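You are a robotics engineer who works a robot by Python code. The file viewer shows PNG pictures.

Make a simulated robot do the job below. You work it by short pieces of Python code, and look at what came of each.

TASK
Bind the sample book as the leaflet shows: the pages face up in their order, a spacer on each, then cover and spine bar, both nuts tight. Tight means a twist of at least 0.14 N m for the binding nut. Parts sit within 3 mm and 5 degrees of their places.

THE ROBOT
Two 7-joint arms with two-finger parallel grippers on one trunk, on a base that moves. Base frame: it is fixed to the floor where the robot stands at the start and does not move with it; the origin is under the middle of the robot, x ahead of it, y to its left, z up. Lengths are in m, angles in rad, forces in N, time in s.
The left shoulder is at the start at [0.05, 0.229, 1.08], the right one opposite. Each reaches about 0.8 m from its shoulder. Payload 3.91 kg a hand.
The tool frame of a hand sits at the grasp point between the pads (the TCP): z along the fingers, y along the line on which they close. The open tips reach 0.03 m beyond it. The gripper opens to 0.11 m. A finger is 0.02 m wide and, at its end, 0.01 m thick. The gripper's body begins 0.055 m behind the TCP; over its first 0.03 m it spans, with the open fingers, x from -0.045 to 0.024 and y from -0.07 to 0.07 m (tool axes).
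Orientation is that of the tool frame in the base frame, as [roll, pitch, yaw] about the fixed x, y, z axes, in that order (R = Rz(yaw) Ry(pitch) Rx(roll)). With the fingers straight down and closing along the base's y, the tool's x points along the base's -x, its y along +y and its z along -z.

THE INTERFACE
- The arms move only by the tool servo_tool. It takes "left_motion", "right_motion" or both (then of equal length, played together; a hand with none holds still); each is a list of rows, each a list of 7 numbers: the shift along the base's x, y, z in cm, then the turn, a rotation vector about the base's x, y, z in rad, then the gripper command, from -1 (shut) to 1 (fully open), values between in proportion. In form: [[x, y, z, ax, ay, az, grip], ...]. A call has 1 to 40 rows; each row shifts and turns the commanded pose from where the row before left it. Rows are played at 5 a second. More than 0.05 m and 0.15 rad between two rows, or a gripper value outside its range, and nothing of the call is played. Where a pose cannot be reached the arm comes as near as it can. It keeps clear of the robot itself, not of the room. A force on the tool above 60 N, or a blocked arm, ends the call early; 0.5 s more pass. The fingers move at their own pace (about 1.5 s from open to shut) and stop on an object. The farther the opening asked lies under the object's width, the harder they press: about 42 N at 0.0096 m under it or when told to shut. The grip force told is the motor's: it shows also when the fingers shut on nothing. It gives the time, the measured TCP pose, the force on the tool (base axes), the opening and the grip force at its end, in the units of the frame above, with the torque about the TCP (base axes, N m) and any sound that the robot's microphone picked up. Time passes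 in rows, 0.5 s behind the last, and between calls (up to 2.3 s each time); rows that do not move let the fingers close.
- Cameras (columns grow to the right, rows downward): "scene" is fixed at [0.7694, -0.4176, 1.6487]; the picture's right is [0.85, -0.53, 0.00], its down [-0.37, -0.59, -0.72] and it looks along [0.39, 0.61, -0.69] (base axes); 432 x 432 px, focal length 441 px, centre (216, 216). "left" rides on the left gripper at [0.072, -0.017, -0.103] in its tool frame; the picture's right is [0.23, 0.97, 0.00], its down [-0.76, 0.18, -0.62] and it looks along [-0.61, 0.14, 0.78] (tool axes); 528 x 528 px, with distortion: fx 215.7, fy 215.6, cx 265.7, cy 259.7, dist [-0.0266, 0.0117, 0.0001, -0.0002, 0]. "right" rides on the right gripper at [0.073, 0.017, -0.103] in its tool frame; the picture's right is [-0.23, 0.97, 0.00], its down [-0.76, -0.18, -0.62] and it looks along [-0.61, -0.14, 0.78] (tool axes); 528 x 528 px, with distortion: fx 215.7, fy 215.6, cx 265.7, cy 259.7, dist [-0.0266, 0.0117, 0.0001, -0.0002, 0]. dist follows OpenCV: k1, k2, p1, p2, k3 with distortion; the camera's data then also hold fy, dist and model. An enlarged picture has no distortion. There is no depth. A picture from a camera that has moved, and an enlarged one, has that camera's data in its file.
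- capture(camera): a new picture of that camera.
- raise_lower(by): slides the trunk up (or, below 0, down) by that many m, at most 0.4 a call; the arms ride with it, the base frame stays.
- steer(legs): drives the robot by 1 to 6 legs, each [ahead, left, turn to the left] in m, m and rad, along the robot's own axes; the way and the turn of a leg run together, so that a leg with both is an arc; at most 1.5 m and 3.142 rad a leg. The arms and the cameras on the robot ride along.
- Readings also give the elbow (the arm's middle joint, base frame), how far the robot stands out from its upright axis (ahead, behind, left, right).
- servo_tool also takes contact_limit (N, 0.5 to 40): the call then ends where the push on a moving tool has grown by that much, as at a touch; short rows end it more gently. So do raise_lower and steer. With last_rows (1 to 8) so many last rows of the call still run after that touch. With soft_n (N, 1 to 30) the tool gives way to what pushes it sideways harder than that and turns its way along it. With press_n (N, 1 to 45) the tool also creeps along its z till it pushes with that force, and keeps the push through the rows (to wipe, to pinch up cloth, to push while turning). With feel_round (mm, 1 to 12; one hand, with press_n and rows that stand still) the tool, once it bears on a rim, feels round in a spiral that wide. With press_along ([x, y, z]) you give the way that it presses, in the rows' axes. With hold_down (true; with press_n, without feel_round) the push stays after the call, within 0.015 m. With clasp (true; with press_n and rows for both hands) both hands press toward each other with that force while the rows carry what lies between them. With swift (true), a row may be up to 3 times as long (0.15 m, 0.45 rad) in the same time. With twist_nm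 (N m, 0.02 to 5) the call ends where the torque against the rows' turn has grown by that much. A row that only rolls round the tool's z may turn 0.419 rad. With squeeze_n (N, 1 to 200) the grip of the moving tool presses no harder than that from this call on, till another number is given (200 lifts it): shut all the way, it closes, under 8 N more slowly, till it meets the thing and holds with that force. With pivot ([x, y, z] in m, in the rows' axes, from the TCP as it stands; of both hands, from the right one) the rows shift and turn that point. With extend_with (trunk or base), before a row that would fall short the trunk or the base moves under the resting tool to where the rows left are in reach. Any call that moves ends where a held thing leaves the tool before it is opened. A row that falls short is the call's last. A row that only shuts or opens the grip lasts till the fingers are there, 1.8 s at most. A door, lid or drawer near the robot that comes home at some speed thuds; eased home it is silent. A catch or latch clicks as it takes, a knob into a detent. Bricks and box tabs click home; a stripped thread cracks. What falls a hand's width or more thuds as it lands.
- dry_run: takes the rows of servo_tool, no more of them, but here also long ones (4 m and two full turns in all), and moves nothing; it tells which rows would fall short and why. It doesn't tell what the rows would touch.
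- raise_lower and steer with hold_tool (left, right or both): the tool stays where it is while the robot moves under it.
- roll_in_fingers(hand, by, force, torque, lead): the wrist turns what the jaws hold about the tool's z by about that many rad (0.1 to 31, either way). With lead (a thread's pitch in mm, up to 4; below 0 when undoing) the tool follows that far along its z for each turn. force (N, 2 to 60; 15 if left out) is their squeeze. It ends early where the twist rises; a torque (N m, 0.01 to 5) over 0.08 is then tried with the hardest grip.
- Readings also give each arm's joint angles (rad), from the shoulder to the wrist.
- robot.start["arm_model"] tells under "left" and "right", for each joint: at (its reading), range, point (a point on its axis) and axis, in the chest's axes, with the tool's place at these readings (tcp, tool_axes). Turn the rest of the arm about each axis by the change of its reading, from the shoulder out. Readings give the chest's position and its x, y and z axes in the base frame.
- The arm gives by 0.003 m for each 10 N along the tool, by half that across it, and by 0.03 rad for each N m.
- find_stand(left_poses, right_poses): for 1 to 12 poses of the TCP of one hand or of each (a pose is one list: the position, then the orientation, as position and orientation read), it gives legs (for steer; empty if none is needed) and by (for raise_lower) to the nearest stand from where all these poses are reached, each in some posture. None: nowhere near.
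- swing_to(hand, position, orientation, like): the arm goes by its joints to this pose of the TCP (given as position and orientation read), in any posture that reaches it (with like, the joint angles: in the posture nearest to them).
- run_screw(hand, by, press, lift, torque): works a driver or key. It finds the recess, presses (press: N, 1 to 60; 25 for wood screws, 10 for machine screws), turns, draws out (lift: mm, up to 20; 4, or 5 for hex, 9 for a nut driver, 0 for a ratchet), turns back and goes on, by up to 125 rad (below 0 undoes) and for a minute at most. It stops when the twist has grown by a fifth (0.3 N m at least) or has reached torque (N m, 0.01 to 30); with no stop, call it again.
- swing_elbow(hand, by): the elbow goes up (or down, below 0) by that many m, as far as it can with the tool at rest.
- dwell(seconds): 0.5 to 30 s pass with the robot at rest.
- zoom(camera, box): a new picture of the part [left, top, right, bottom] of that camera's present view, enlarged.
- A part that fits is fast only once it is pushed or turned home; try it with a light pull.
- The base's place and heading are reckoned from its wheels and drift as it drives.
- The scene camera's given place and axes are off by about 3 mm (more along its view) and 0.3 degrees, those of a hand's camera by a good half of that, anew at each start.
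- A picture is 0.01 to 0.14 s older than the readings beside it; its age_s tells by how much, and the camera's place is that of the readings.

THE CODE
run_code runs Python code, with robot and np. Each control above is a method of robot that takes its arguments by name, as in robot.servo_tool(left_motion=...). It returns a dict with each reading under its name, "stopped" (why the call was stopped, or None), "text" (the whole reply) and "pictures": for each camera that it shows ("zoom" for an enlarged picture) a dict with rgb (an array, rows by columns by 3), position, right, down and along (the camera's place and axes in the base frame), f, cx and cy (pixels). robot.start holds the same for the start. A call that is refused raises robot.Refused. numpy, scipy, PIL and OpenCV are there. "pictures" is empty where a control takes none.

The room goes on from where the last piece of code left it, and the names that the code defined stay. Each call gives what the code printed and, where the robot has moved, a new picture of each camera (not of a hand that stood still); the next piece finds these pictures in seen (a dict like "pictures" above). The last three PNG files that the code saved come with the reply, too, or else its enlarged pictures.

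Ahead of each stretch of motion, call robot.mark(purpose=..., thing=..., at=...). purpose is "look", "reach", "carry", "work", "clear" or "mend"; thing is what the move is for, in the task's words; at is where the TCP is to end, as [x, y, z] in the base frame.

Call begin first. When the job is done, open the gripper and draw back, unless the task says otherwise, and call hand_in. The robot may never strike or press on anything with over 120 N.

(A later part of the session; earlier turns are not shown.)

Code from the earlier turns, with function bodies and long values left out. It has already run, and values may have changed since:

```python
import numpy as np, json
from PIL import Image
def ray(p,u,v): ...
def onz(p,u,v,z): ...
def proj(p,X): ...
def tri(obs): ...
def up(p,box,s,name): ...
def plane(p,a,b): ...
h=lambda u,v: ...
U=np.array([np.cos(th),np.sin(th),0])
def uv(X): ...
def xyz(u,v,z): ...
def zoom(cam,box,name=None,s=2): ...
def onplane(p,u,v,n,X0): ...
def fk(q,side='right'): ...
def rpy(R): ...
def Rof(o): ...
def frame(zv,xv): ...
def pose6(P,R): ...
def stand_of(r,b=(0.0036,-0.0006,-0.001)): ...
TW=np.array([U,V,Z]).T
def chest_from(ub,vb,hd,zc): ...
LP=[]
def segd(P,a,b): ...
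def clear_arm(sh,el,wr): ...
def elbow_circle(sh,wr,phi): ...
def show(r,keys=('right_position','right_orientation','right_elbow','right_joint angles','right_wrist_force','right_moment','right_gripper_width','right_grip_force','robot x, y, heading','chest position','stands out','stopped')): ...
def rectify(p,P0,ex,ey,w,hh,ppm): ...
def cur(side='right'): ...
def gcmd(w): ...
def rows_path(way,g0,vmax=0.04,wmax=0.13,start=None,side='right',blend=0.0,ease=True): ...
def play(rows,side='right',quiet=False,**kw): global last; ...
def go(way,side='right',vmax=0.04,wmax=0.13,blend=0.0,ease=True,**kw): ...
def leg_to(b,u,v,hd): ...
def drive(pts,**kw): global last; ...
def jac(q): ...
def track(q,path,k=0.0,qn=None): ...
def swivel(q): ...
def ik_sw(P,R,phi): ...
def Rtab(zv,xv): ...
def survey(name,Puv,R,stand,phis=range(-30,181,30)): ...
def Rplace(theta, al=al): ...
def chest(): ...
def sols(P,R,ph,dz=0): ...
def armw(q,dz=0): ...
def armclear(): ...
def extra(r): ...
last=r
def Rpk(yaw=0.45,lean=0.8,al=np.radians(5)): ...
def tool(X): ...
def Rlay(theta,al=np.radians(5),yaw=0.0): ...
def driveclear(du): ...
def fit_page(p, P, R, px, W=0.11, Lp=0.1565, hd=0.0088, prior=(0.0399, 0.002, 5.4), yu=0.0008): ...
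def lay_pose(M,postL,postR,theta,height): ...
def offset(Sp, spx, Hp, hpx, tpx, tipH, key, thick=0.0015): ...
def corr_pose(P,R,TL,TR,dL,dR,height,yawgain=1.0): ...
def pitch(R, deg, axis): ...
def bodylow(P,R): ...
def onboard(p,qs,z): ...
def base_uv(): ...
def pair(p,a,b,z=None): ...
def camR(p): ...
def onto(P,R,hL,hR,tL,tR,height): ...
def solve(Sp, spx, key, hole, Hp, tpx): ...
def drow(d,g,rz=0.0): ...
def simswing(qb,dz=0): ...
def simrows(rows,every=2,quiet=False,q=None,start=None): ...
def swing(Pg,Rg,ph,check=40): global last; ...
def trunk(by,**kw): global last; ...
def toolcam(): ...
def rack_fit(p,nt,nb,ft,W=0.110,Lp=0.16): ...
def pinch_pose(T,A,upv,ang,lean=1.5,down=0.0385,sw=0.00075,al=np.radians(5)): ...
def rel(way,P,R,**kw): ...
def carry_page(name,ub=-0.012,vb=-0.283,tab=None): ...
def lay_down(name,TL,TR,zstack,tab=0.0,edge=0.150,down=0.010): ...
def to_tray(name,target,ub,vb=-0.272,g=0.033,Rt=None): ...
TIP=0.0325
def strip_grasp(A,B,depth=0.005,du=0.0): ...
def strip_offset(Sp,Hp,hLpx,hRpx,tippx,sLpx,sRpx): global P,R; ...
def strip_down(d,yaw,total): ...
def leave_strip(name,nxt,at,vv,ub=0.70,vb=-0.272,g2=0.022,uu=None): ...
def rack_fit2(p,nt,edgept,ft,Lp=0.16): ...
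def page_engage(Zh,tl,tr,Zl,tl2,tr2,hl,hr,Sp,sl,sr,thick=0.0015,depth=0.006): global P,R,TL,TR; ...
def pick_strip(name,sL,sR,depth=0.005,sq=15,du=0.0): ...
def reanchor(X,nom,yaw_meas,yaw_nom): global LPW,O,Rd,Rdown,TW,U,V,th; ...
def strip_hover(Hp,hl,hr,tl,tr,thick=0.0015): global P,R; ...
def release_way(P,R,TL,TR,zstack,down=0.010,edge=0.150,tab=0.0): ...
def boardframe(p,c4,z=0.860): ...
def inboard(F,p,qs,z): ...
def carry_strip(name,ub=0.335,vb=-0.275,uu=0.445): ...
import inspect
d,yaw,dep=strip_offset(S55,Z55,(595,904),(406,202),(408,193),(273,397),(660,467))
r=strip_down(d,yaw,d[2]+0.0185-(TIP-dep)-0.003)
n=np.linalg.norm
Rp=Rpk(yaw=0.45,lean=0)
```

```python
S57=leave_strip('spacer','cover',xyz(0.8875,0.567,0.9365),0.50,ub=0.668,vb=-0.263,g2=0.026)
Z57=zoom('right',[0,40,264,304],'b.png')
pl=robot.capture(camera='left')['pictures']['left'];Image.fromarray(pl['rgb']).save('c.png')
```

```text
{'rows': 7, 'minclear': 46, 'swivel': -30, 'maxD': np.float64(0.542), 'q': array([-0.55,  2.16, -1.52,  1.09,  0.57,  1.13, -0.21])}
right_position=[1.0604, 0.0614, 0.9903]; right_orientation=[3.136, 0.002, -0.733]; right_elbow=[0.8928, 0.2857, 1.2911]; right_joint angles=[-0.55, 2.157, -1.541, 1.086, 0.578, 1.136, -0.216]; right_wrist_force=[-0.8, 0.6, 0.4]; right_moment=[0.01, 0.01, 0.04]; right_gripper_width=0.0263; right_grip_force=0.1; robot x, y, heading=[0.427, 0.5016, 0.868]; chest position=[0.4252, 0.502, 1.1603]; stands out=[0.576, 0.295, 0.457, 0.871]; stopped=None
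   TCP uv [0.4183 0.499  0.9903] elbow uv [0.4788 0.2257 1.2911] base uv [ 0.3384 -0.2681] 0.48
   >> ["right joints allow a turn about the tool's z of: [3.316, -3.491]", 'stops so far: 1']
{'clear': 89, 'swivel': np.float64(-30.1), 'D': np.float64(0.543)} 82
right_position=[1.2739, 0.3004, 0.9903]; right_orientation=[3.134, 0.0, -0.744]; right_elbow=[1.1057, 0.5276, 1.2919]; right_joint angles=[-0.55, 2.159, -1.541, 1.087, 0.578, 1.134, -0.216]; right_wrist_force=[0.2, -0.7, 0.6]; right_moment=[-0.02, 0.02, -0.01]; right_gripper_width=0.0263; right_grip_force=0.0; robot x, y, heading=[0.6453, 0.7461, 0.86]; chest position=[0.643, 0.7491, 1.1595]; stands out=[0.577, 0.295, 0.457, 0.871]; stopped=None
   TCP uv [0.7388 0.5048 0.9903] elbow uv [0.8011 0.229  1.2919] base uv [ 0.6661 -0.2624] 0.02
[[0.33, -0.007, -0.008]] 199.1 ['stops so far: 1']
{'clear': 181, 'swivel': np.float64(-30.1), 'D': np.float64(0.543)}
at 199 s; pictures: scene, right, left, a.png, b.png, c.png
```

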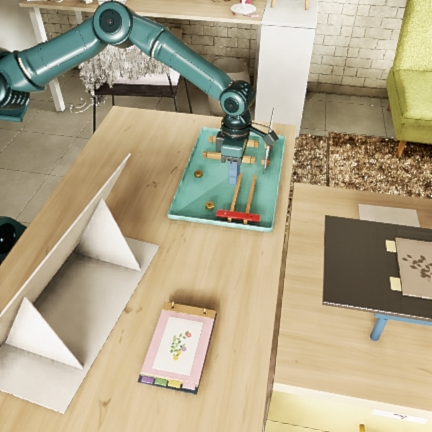

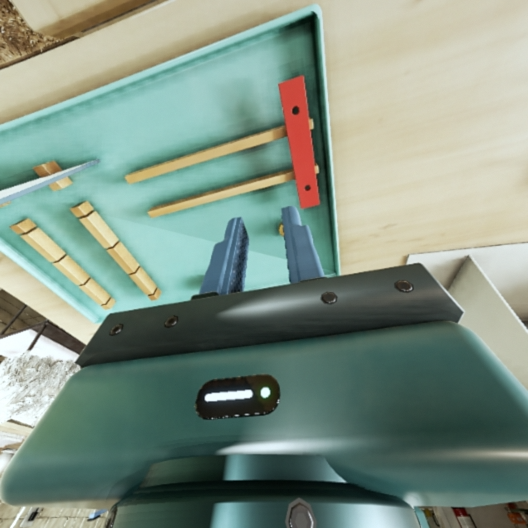

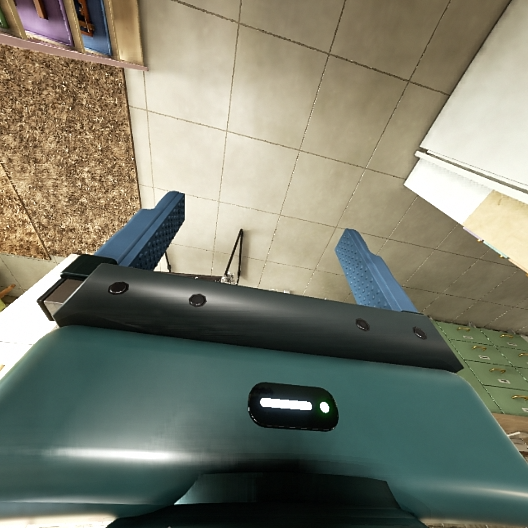

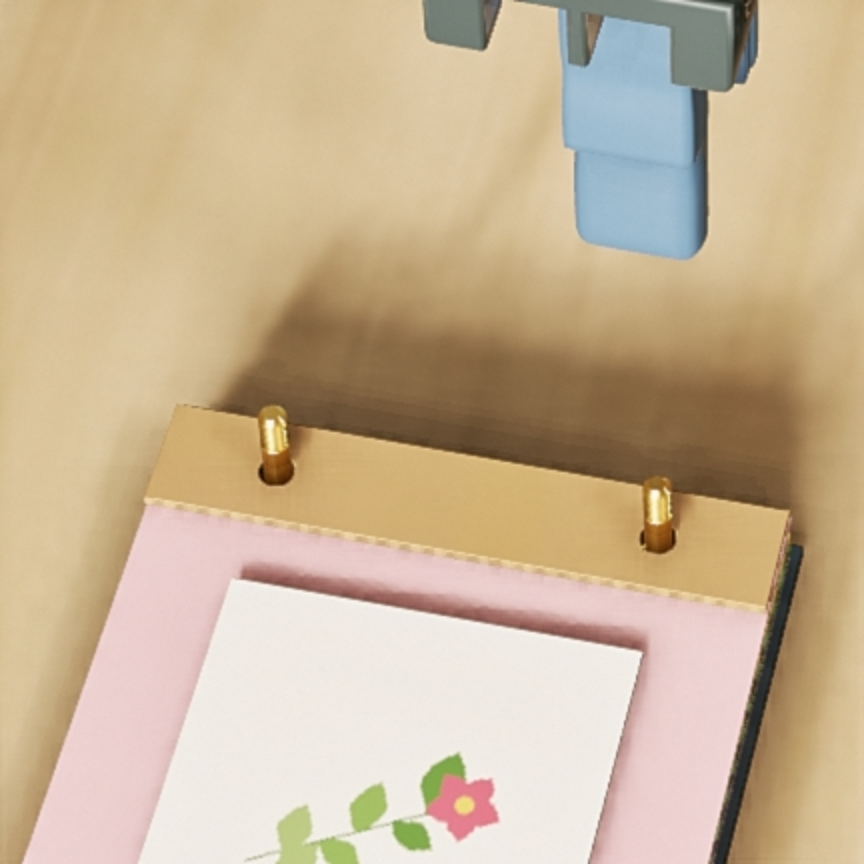

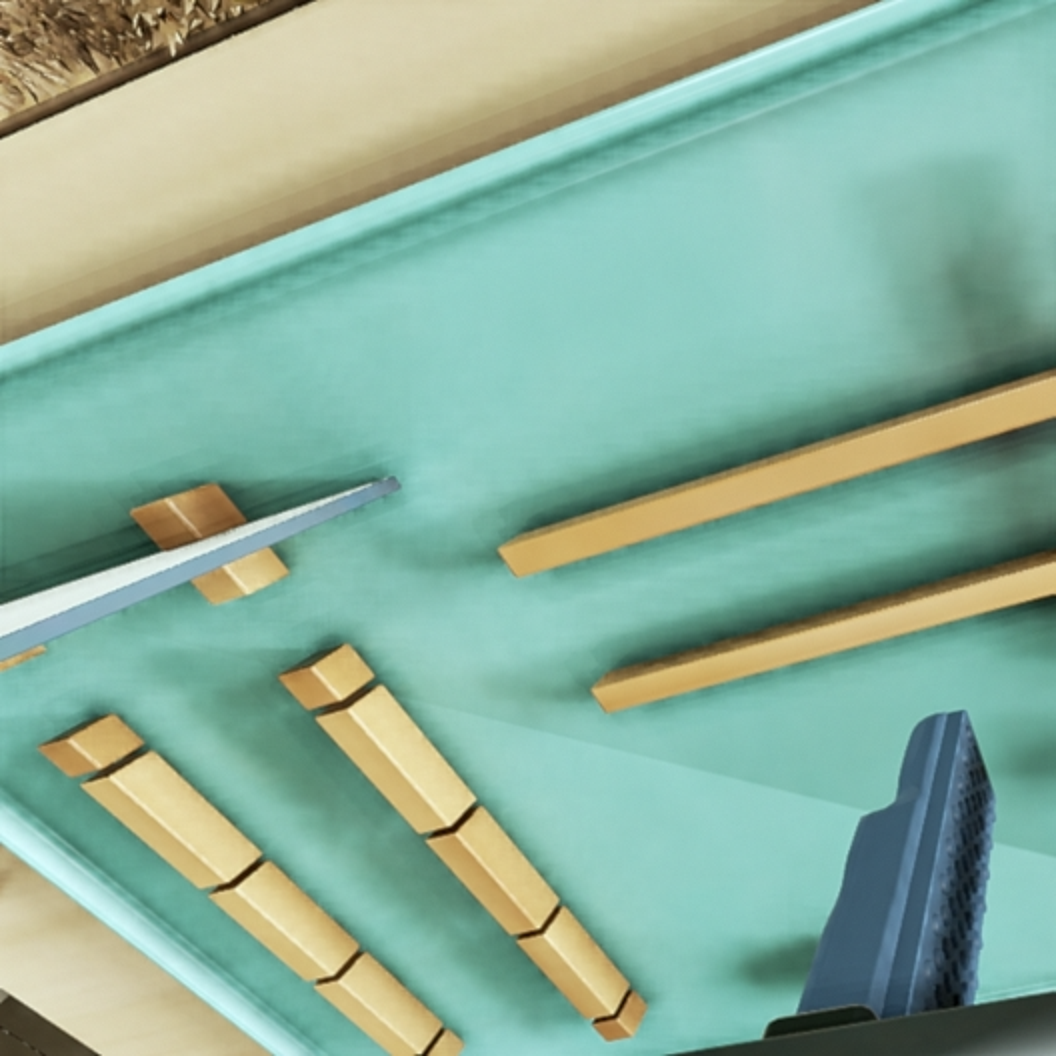

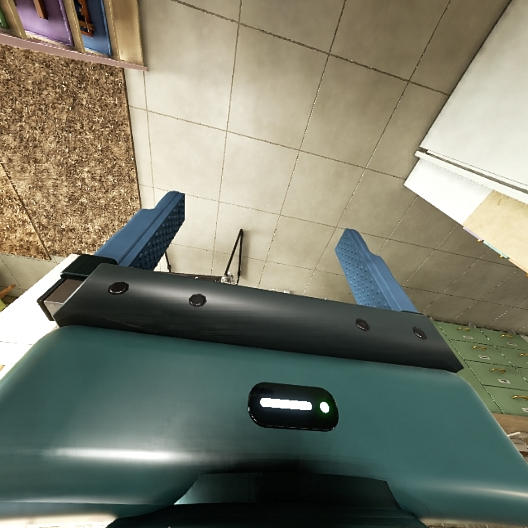

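```python
print('tips scene',uv(onz(S57,*h(273,411),0.8905)),uv(onz(S57,*h(657,483),0.8905)))
B=onz(Z57,*h(396,483),0.861);print(uv(B))
print(uv(onplane(Z57,*h(2,653),U,B)))
Z57b=zoom('right',[250,60,400,210],'a.png')
Rp=Rpk(yaw=0.45,lean=0)
Pg=xyz(uv(B)[0]-0.0055-0.045,uv(B)[1],0.9365+0.17)
for ph in (-20,-30):
  for q in sols(Pg,Rp,ph): print(ph,q.round(2))
qb=min(sols(Pg,Rp,-25),key=lambda q:abs(q[0]));simswing(qb)
for dz in (0,-0.05,-0.1,-0.17):
    p_,R_,pts=armw(qb,dz);print(dz,int(1000*clear_arm(pts[1],pts[3],pts[5])),[uv(x).round(3).tolist() for x in pts[[1,3,5]]],n(pts[1]-pts[5]))
```

```text
tips scene [0.3796 0.4247 0.8905] [0.3748 0.4924 0.8905]
[0.8975 0.5657 0.861 ]
[0.8975 0.5654 0.9646]
-20 [ 0.22  1.7  -2.14  0.41  1.8   1.71 -1.84]
-30 [-0.02  1.69 -2.07  0.41  1.98  1.74 -1.83]
0.0 tip [0.738 0.505 0.96 ] low 1.045 wr [0.74  0.505 1.18 ] 181
0.12 tip [0.756 0.52  0.967] low 1.038 wr [0.717 0.517 1.183] 167
0.25 tip [0.775 0.535 0.977] low 1.03 wr [0.696 0.527 1.182] 153
0.38 tip [0.794 0.55  0.991] low 1.023 wr [0.679 0.535 1.178] 138
0.5 tip [0.813 0.561 1.009] low 1.019 wr [0.665 0.543 1.17 ] 124
0.62 tip [0.831 0.57  1.029] low 1.021 wr [0.656 0.549 1.161] 109
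0.75 tip [0.848 0.574 1.053] low 1.029 wr [0.651 0.555 1.149] 97
0.88 tip [0.863 0.572 1.078] low 1.044 wr [0.652 0.56  1.136] 82
1.0 tip [0.877 0.566 1.104] low 1.066 wr [0.658 0.564 1.123] 71
0 71 [[0.717, -0.037, 1.16], [0.704, 0.273, 1.18], [0.658, 0.564, 1.123]] 0.6052713010134751
-0.05 57 [[0.717, -0.037, 1.11], [0.704, 0.273, 1.13], [0.658, 0.564, 1.073]] 0.6052713010134751
-0.1 51 [[0.717, -0.037, 1.06], [0.704, 0.273, 1.08], [0.658, 0.564, 1.023]] 0.6052713010134751
-0.17 49 [[0.717, -0.037, 0.99], [0.704, 0.273, 1.01], [0.658, 0.564, 0.953]] 0.6052713010134751
at 199 s; pictures: a.png
```

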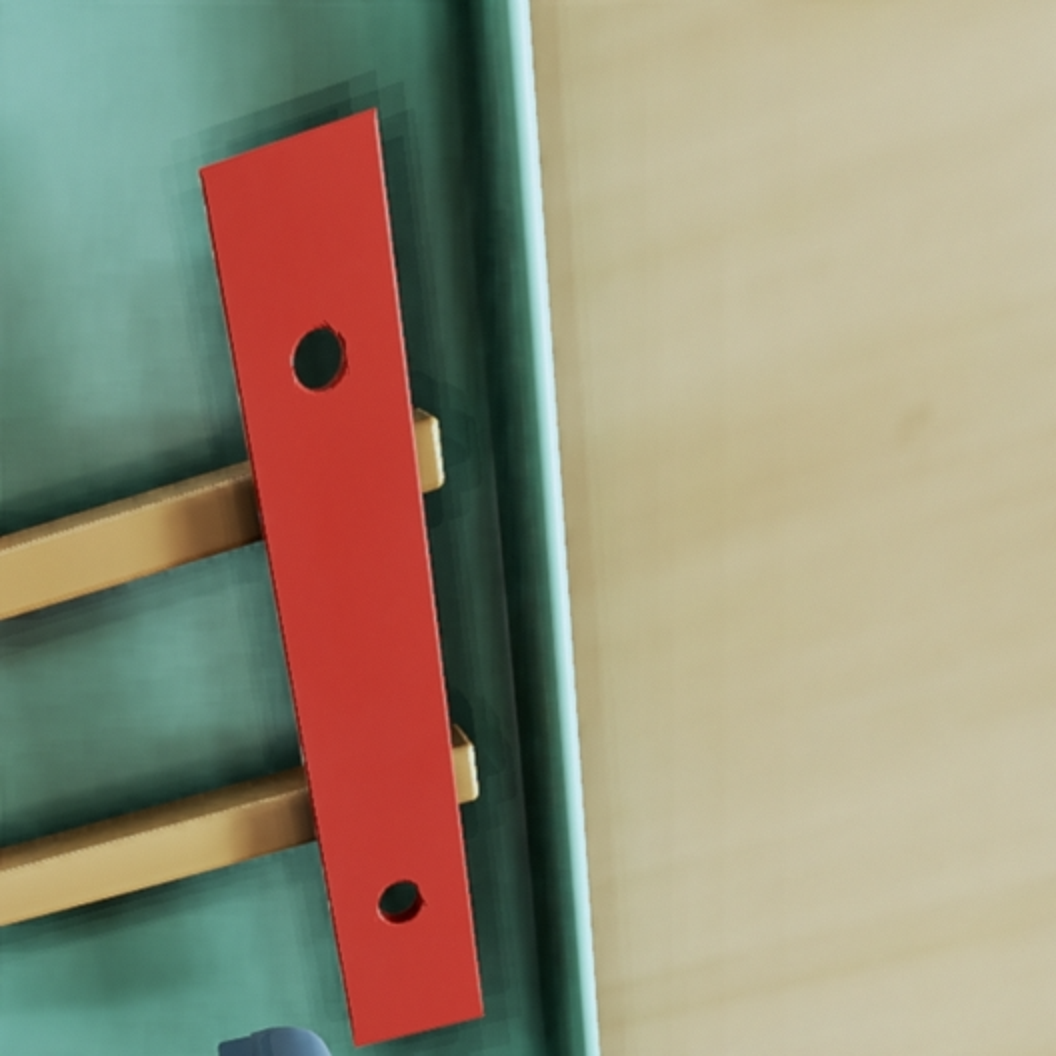

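```python
TS={'L':onz(S57,*h(273,411),0.8905),'R':onz(S57,*h(657,483),0.8905)}
Pg=xyz(0.8975-0.0055-0.045,0.5657,0.9365+0.18)
robot.mark(purpose='reach',thing='cover',at=xyz(0.892,0.5657,0.9365).tolist())
r=swing(Pg,Rp,-28)
assert not r['stopped']
print(uv(cur()[0]), last['chest position'])
r=trunk(0.9365-cur()[0][2])
Z58=zoom('right',[170,110,370,310],'a.png');Sx=zoom('scene',[170,100,310,240],'b.png')
```

```text
swing [ 0.    1.71 -2.07  0.42  1.94  1.74 -1.82] 76 0.96
right_position=[1.3917, 0.343, 1.1177]; right_orientation=[-3.136, -1.48, 0.851]; right_elbow=[1.0748, 0.4261, 1.1813]; right_joint angles=[0.082, 1.698, -2.133, 0.389, 1.927, 1.731, -1.808]; right_wrist_force=[0.4, -0.5, 0.1]; right_moment=[-0.01, 0.01, 0.01]; right_gripper_width=0.0263; right_grip_force=0.0; robot x, y, heading=[0.6457, 0.7464, 0.86]; chest position=[0.6426, 0.7492, 1.1604]; stands out=[0.576, 0.295, 0.457, 0.888]; stopped=None
   TCP uv [0.8479 0.5662 1.1177] elbow uv [0.704  0.2719 1.1813] base uv [ 0.6666 -0.2623] 0.02
['time: 201.4', 'stops so far: 1'] {'clear': 72, 'swivel': np.float64(-27.2), 'D': np.float64(0.606)}
[0.8479 0.5662 1.1177] [0.6426, 0.7492, 1.1604]
right_position=[1.3909, 0.3436, 0.9363]; right_orientation=[3.088, -1.483, 0.907]; right_elbow=[1.0766, 0.4249, 1.0051]; right_joint angles=[0.063, 1.716, -2.082, 0.421, 1.899, 1.73, -1.827]; right_wrist_force=[0.0, 0.2, -0.2]; right_moment=[0.04, -0.01, 0.0]; right_gripper_width=0.0263; right_grip_force=0.2; robot x, y, heading=[0.6457, 0.7464, 0.86]; chest position=[0.6434, 0.7495, 0.9774]; stands out=[0.576, 0.295, 0.456, 0.888]; stopped=None
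   TCP uv [0.8479 0.5652 0.9363] elbow uv [0.7043 0.274  1.0051] base uv [ 0.6666 -0.2623] 0.02
['time: 204.3', 'stops so far: 1'] {'clear': 51, 'swivel': np.float64(-25.4), 'D': np.float64(0.605)}
at 204 s; pictures: scene, right, left, a.png, b.png
```

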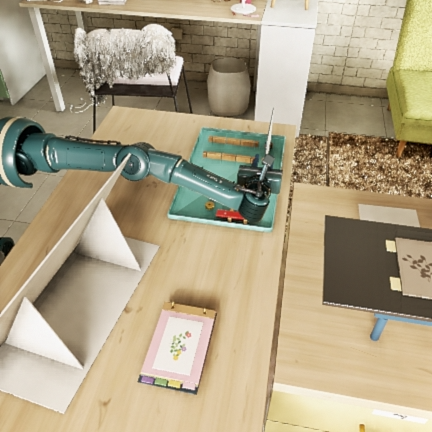

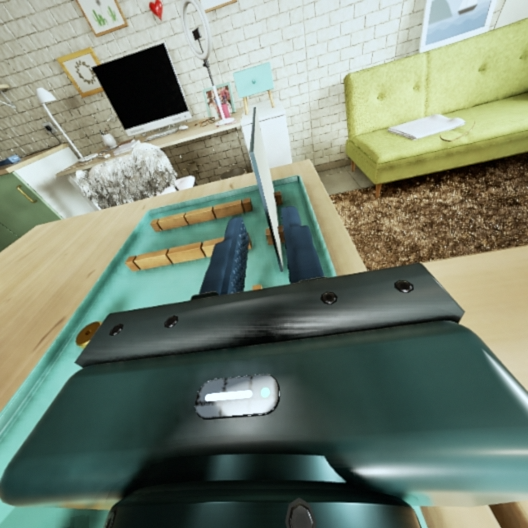

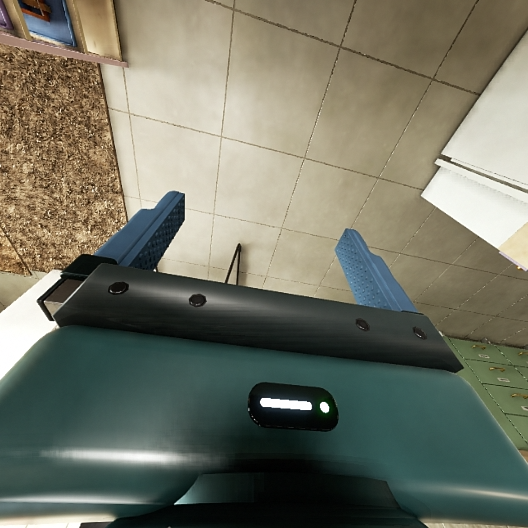

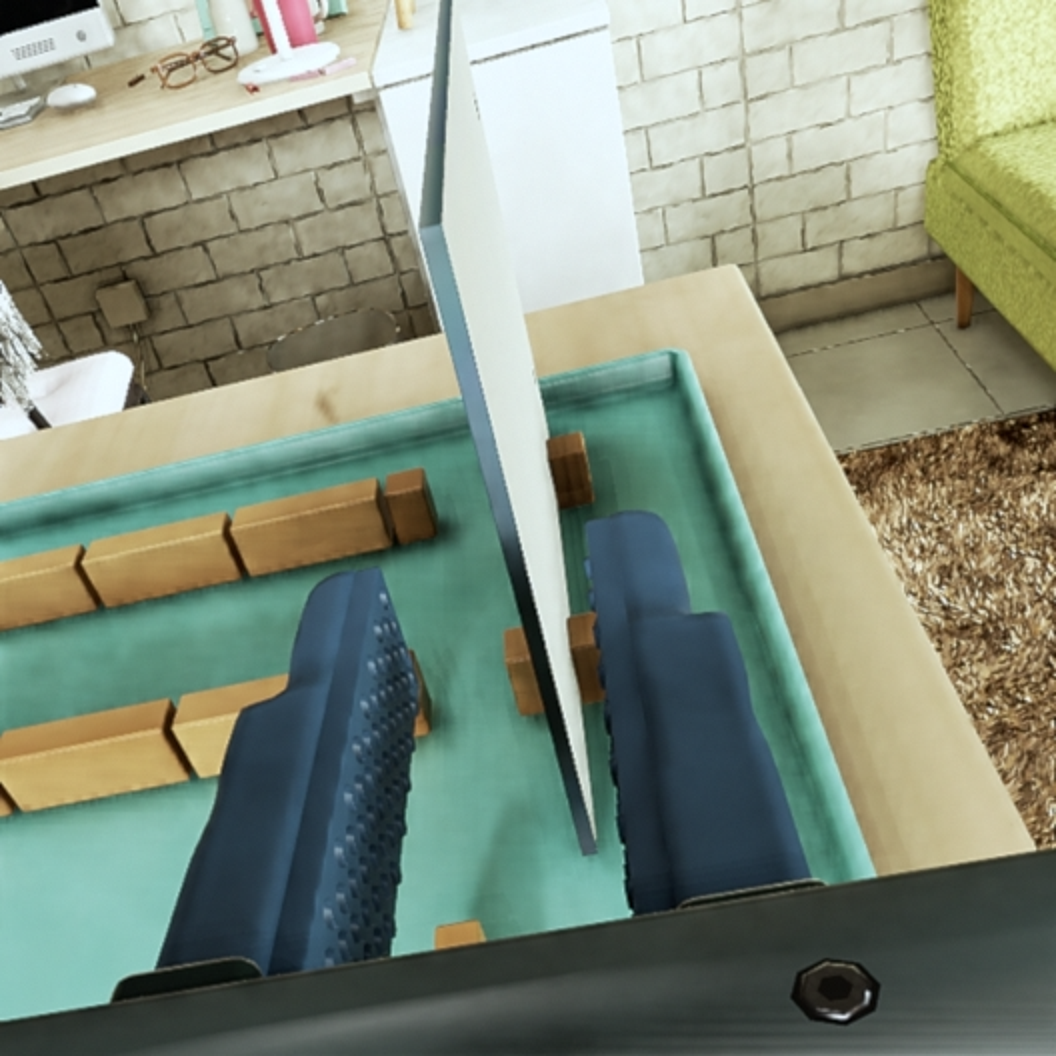

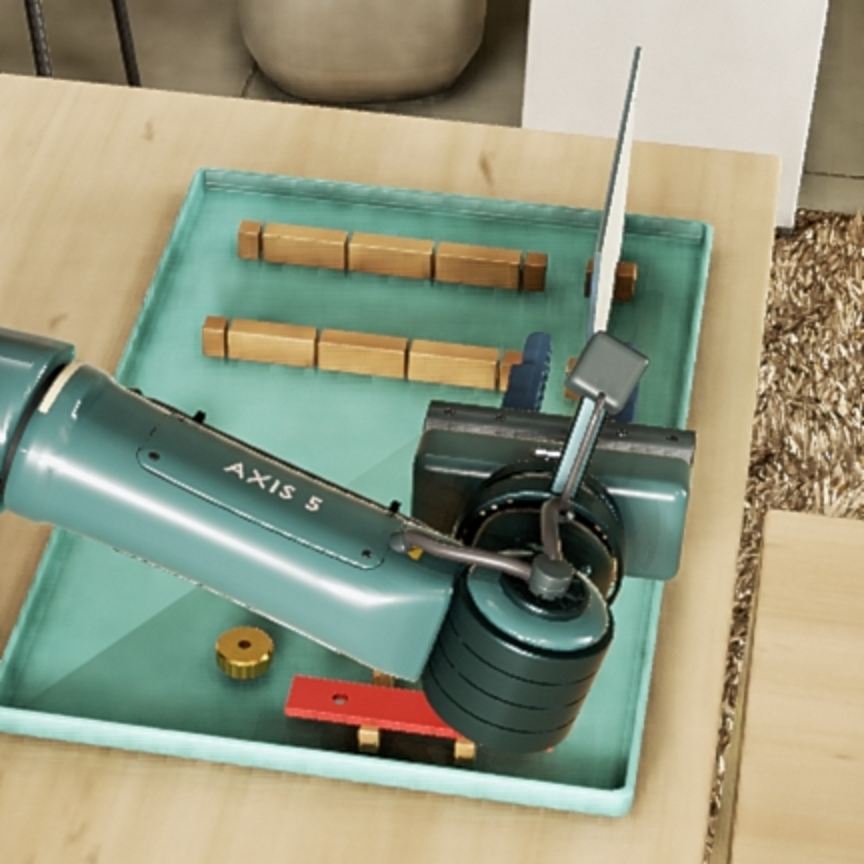

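```python
Z58=zoom('right',[170,90,370,290],'a.png')
```

```text
at 204 s; pictures: a.png
```

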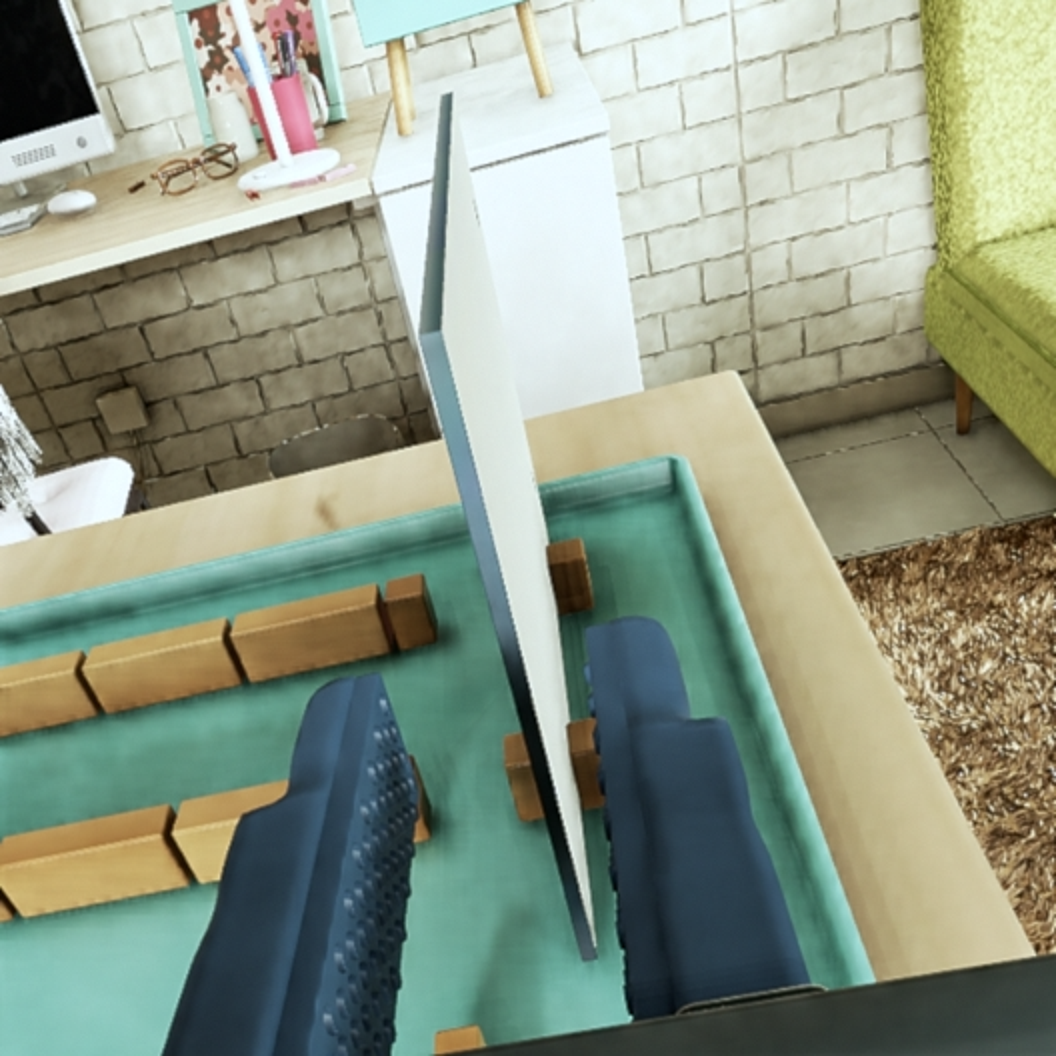

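```python
T,A,upv,ang=rack_fit(Z58,(430.5,333),(590,959),(447,94),W=0.114,Lp=0.176)
T2,A2,upv2,ang2=rack_fit(Z58,(430.5,333),(590,959),(447,94),W=0.114,Lp=0.164)
a=onplane(Z58,*h(420,335),A,T);b=onplane(Z58,*h(441,331),A,T);print('thick',n(a-b))
print(uv(T-0.114*upv))
P,R=toolcam();print(uv(P),TW.T@R)
Pp,Rp=pinch_pose(T,A,upv,ang,lean=ang[1],down=0.0405,sw=0.0);print(uv(Pp),TW.T@Rp)
```

```text
corner [0.8992 0.5662 0.9753] yaw,lean [-0.04 -0.02] res [ 0.1  0.4 -0.  -0.1 -0.1 -0.5]
corner [0.8981 0.5663 0.976 ] yaw,lean [ 0.15 -0.03] res [-0.4 -1.4  0.1  0.6  0.6  2. ]
thick 0.002610123598311992
[0.8992 0.5662 0.8613]
[0.8488 0.5644 0.936 ] [[ 0.08810437 -0.0059515   0.99609347]
 [-0.00471355  0.99996846  0.00639157]
 [ 0.9961001   0.00525827 -0.08807354]]
[0.8937 0.5662 0.9348] [[ 8.71559498e-02  7.68608941e-04  9.96194383e-01]
 [ 2.35937722e-04  9.99999658e-01 -7.92186814e-04]
 [ 9.96194652e-01 -3.04083627e-04 -8.71557387e-02]]
at 204 s; pictures: none, as the robot has not moved
```

```python
g=gcmd(0.016)
rows=rel([(Pp-0.022*A,Rp,gcmd(0.022)),(Pp,Rp,g)],P,R,vmax=0.013,blend=0.6)
s=simrows(rows,quiet=True);print(s);assert s['minclear']>40
r=play(rows);assert not r['stopped']
P,R=toolcam();print(uv(P),'cover corner in tool',tool(T),tool(T-0.0405*upv),tool(T+0.176*A))
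Z59=zoom('right',[170,130,370,330],'a.png')
```

```text
{'rows': 5, 'minclear': 53, 'swivel': -10, 'maxD': np.float64(0.606), 'q': array([-0.07,  1.73, -1.67,  0.42,  1.64,  1.61, -1.83])}
right_position=[1.4215, 0.3748, 0.9347]; right_orientation=[-3.099, -1.48, 0.814]; right_elbow=[1.0828, 0.4353, 1.0031]; right_joint angles=[-0.044, 1.717, -1.689, 0.391, 1.637, 1.602, -1.81]; right_wrist_force=[-0.4, 0.1, 0.2]; right_moment=[0.0, -0.02, 0.02]; right_gripper_width=0.0155; right_grip_force=0.1; robot x, y, heading=[0.6457, 0.7464, 0.86]; chest position=[0.6433, 0.7496, 0.9774]; stands out=[0.576, 0.295, 0.457, 0.891]; stopped=None
   TCP uv [0.8915 0.568  0.9347] elbow uv [0.7162 0.2719 1.0031] base uv [ 0.6666 -0.2623] 0.02
   >> ["right joints allow a turn about the tool's z of: [4.712, -1.047]", 'stops so far: 1']
[0.8924 0.567  0.934 ] cover corner in tool [ 0.0416 -0.001   0.003 ] [ 0.0013 -0.0009  0.0066] [ 0.0573 -0.0013  0.1783]
at 206 s; pictures: scene, right, a.png
```

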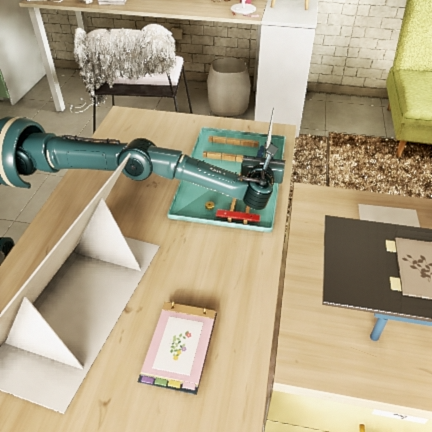

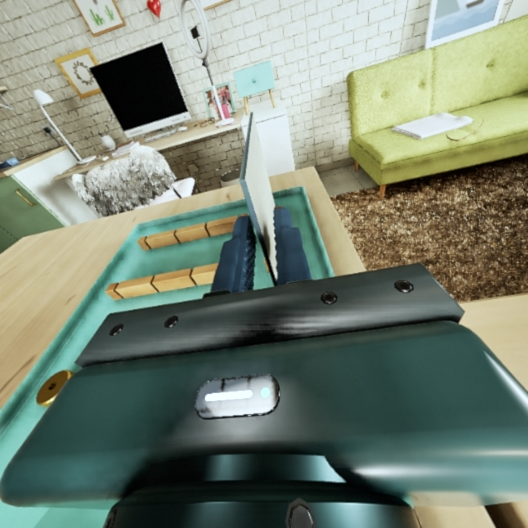

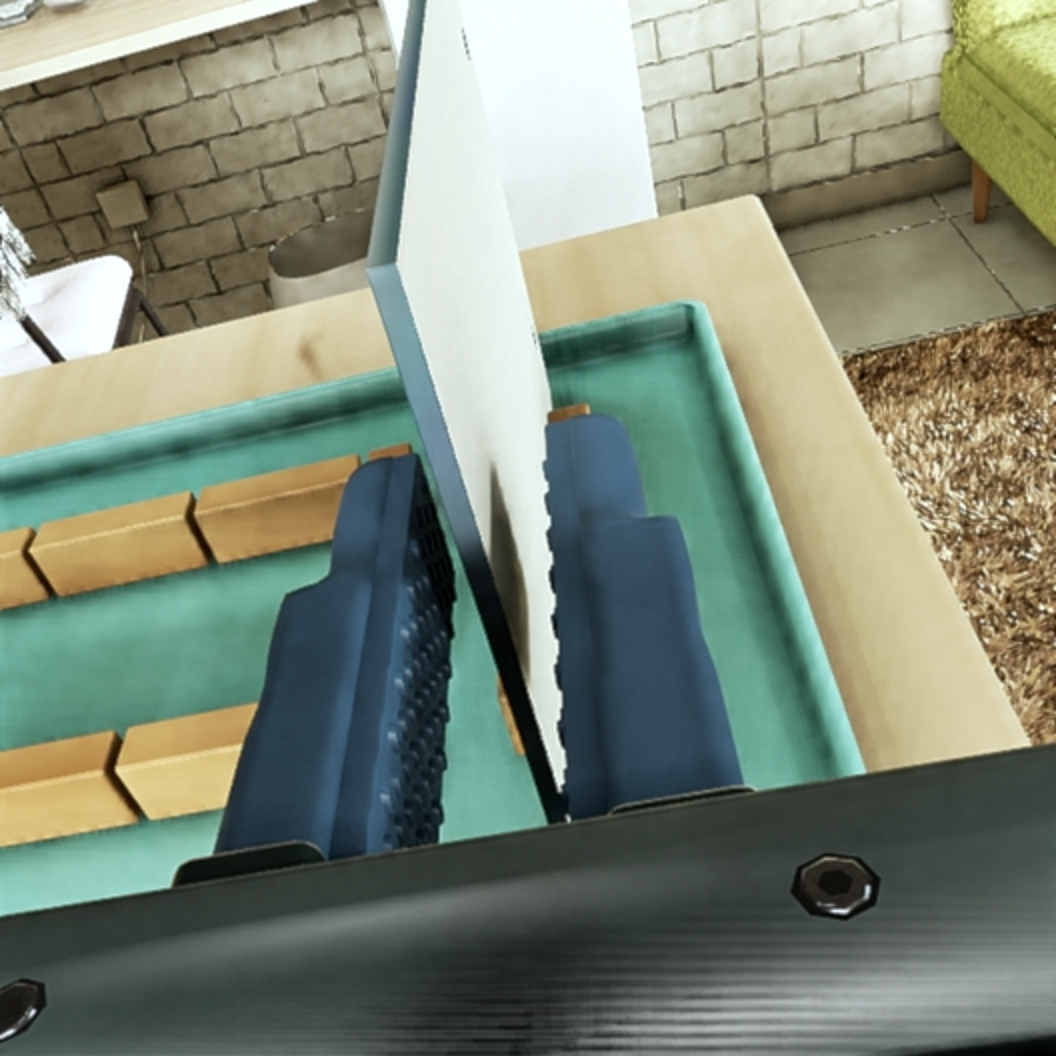

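```python
r=play([[0,0,0,0,0,0,-1.0]])
Z60=zoom('right',[170,90,370,290],'a.png')
```

```text
right_position=[1.4214, 0.3748, 0.9345]; right_orientation=[-3.089, -1.485, 0.806]; right_elbow=[1.0828, 0.4353, 1.0031]; right_joint angles=[-0.04, 1.716, -1.689, 0.394, 1.641, 1.604, -1.813]; right_wrist_force=[-0.1, -0.5, 0.8]; right_moment=[0.13, -0.14, 0.02]; right_gripper_width=0.0022; right_grip_force=41.9; robot x, y, heading=[0.6457, 0.7464, 0.86]; chest position=[0.6433, 0.7495, 0.9774]; stands out=[0.576, 0.295, 0.456, 0.891]; stopped=None
   TCP uv [0.8914 0.5679 0.9345] elbow uv [0.7162 0.2719 1.0031] base uv [ 0.6666 -0.2623] 0.02
   >> ["right joints allow a turn about the tool's z of: [4.712, -1.047]", 'stops so far: 1']
at 207 s; pictures: scene, right, a.png
```

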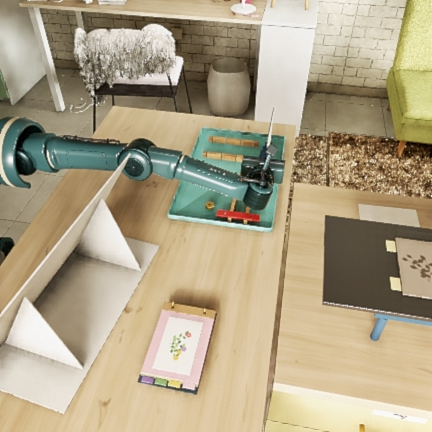

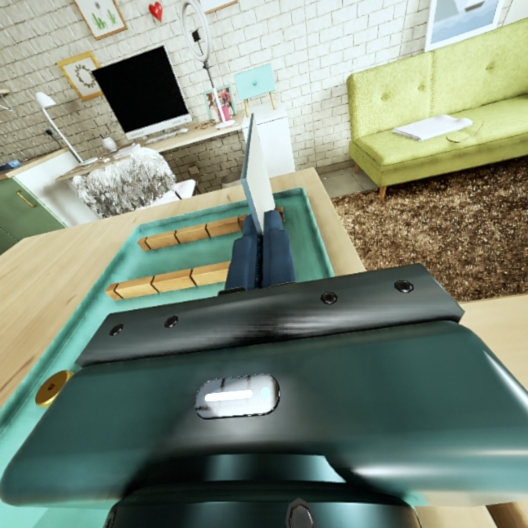

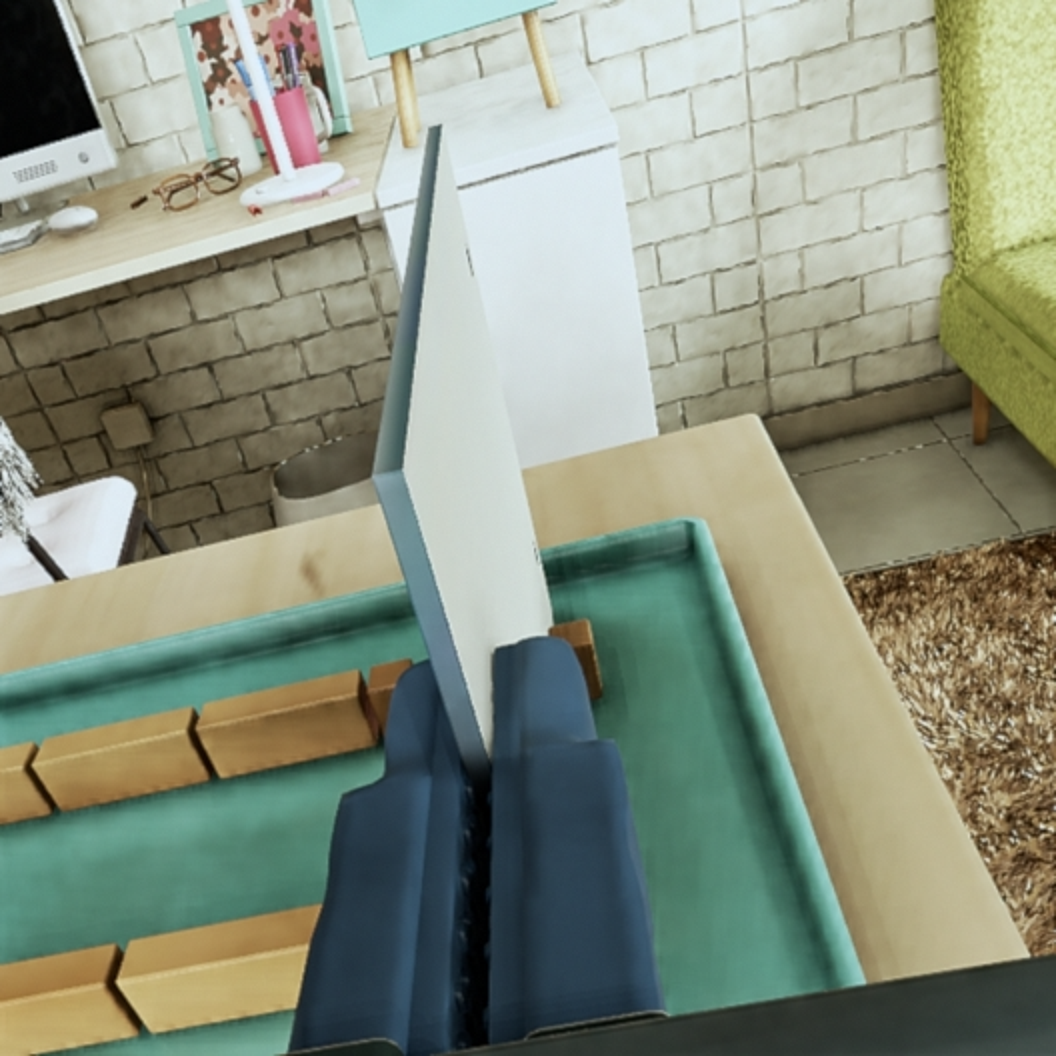

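```python
robot.mark(purpose='carry',thing='cover',at=xyz(0.235,0.48,0.93).tolist())
r=trunk(0.183)
Z61=zoom('right',[170,90,370,290],'a.png')
ub,vb=-0.024,-0.283
P,R=cur();du=ub-base_uv()[0];dv=vb-base_uv()[1]
Rc=Rlay(14,yaw=np.radians(-1.2));Pc=xyz(0.228-du*0.98,0.478-dv,1.10)
rows=rows_path([(Pc,Rc,-1)],-1,blend=0.8);print(uv(Pc));print(simrows(rows))
```

```text
right_position=[1.4216, 0.3734, 1.1161]; right_orientation=[-3.086, -1.483, 0.803]; right_elbow=[1.0836, 0.4327, 1.1849]; right_joint angles=[-0.052, 1.709, -1.689, 0.38, 1.648, 1.604, -1.806]; right_wrist_force=[0.3, -0.1, -0.2]; right_moment=[-0.03, 0.0, -0.04]; right_gripper_width=0.0022; right_grip_force=42.1; robot x, y, heading=[0.6457, 0.7464, 0.86]; chest position=[0.6433, 0.749, 1.1607]; stands out=[0.576, 0.295, 0.456, 0.891]; stopped=None
   TCP uv [0.8905 0.569  1.1161] elbow uv [0.7148 0.2742 1.1849] base uv [ 0.6666 -0.2623] 0.02
['time: 209.7', 'stops so far: 1'] {'clear': 83, 'swivel': np.float64(-9.7), 'D': np.float64(0.607)}
[0.9048 0.4987 1.1   ]
0 tip [0.921 0.566 1.113] low 1.072 D 0.603 [-0.06  1.75 -1.67  0.45  1.63  1.6  -1.78] 89
2 tip [0.923 0.556 1.109] low 1.059 D 0.591 [-0.09  1.84 -1.63  0.64  1.59  1.58 -1.63] 110
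4 tip [0.925 0.545 1.106] low 1.049 D 0.581 [-0.11  1.91 -1.6   0.77  1.56  1.57 -1.45] 125
6 tip [0.927 0.534 1.103] low 1.043 D 0.571 [-0.13  1.96 -1.59  0.86  1.54  1.56 -1.25] 132
8 tip [0.929 0.523 1.1  ] low 1.042 D 0.563 [-0.15  2.   -1.57  0.93  1.52  1.56 -1.04] 137
10 tip [0.931 0.511 1.096] low 1.045 D 0.556 [-0.17  2.03 -1.56  0.99  1.5   1.57 -0.82] 141
12 tip [0.933 0.5   1.094] low 1.052 D 0.55 [-0.19  2.05 -1.55  1.04  1.48  1.58 -0.6 ] 144
13 tip [0.934 0.497 1.093] low 1.053 D 0.548 [-0.19  2.06 -1.55  1.05  1.48  1.58 -0.55] 145
{'rows': 14, 'minclear': 89, 'swivel': -10, 'maxD': np.float64(0.603), 'q': array([-0.19,  2.06, -1.55,  1.05,  1.48,  1.58, -0.55])}
at 210 s; pictures: scene, right, left, a.png
```

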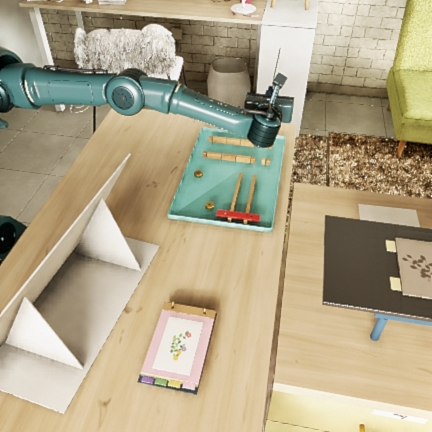

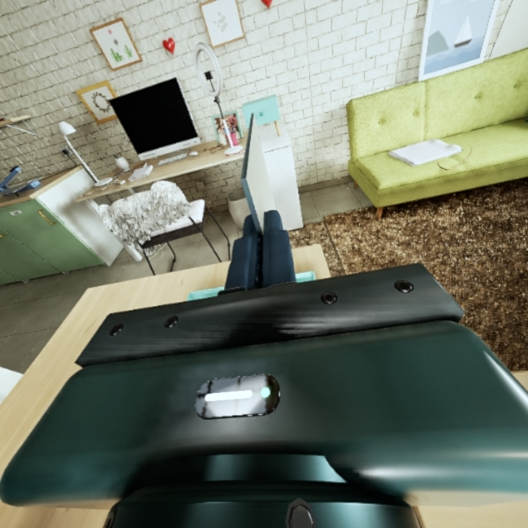

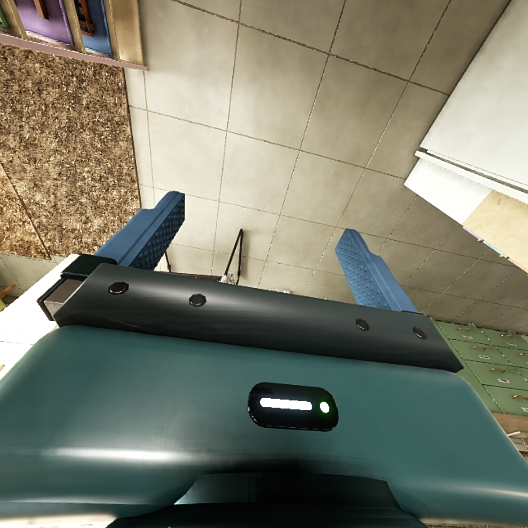

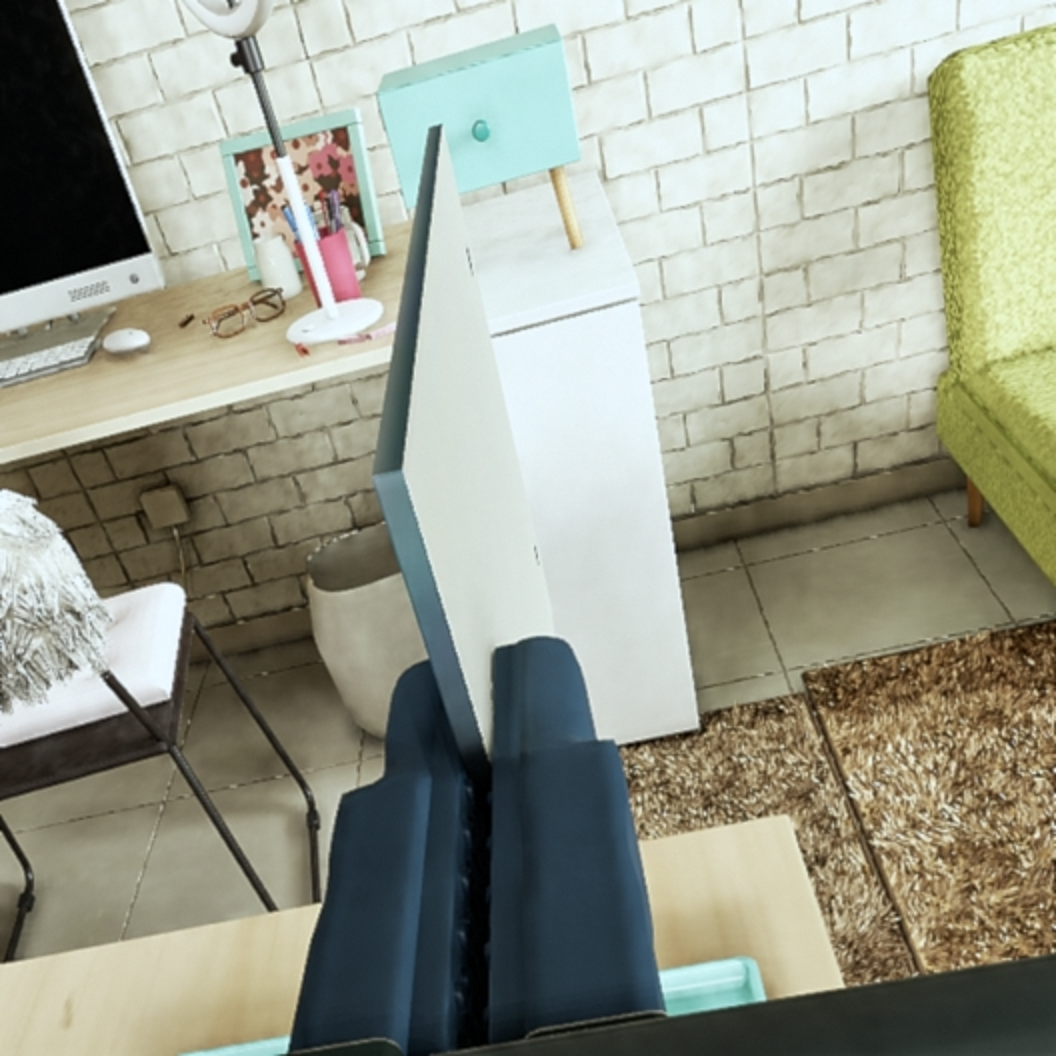

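```python
ub,vb=-0.014,-0.283
P,R=cur();du=ub-base_uv()[0];dv=vb-base_uv()[1]
Rc=Rlay(14,yaw=np.radians(-1.2));Pc=xyz(0.226-du*0.98,0.478-dv,1.10)
rows=rows_path([(Pc,Rc,-1)],-1,blend=0.8);s=simrows(rows,quiet=True);print(s);assert s['minclear']>40
r=play(rows);print(armclear(),driveclear(du));assert not r['stopped'] and driveclear(du)>40
r=drive([(ub,vb,0.0)]);print(armclear())
Z62=zoom('right',[355,50,475,170],'a.png');Z63=zoom('right',[200,100,320,220],'b.png')
```

```text
{'rows': 14, 'minclear': 89, 'swivel': -11, 'maxD': np.float64(0.603), 'q': array([-0.18,  2.06, -1.59,  1.05,  1.49,  1.61, -0.56])}
right_position=[1.3683, 0.4239, 1.101]; right_orientation=[-1.816, 0.025, -0.648]; right_elbow=[1.0795, 0.4693, 1.2898]; right_joint angles=[-0.173, 2.061, -1.587, 1.056, 1.482, 1.602, -0.557]; right_wrist_force=[-0.8, -0.6, 0.6]; right_moment=[-0.02, 0.02, -0.02]; right_gripper_width=0.0022; right_grip_force=42.1; robot x, y, heading=[0.6457, 0.7464, 0.86]; chest position=[0.6429, 0.748, 1.1602]; stands out=[0.577, 0.295, 0.456, 0.871]; stopped=None
   TCP uv [0.8939 0.4957 1.101 ] elbow uv [0.7398 0.2472 1.2898] base uv [ 0.6666 -0.2623] 0.02
   >> ["right joints allow a turn about the tool's z of: [3.491, -2.443]", 'stops so far: 1']
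{'clear': 139, 'swivel': np.float64(-10.7), 'D': np.float64(0.547)} 72
right_position=[0.9079, -0.0796, 1.1007]; right_orientation=[-1.816, 0.021, -0.653]; right_elbow=[0.6146, -0.0333, 1.2886]; right_joint angles=[-0.171, 2.061, -1.588, 1.056, 1.482, 1.602, -0.56]; right_wrist_force=[0.1, 0.0, -0.8]; right_moment=[-0.06, 0.01, -0.01]; right_gripper_width=0.0022; right_grip_force=41.9; robot x, y, heading=[0.1836, 0.2507, 0.852]; chest position=[0.183, 0.2493, 1.1616]; stands out=[0.576, 0.295, 0.457, 0.871]; stopped=None
   TCP uv [0.212  0.4755 1.1007] elbow uv [0.0556 0.2231 1.2886] base uv [-0.0106 -0.2888] -0.43
[[-0.681, 0.021, -0.0]] 216.9 ['stops so far: 1']
{'clear': 129, 'swivel': np.float64(-10.7), 'D': np.float64(0.547)}
at 217 s; pictures: scene, right, left, a.png, b.png
```

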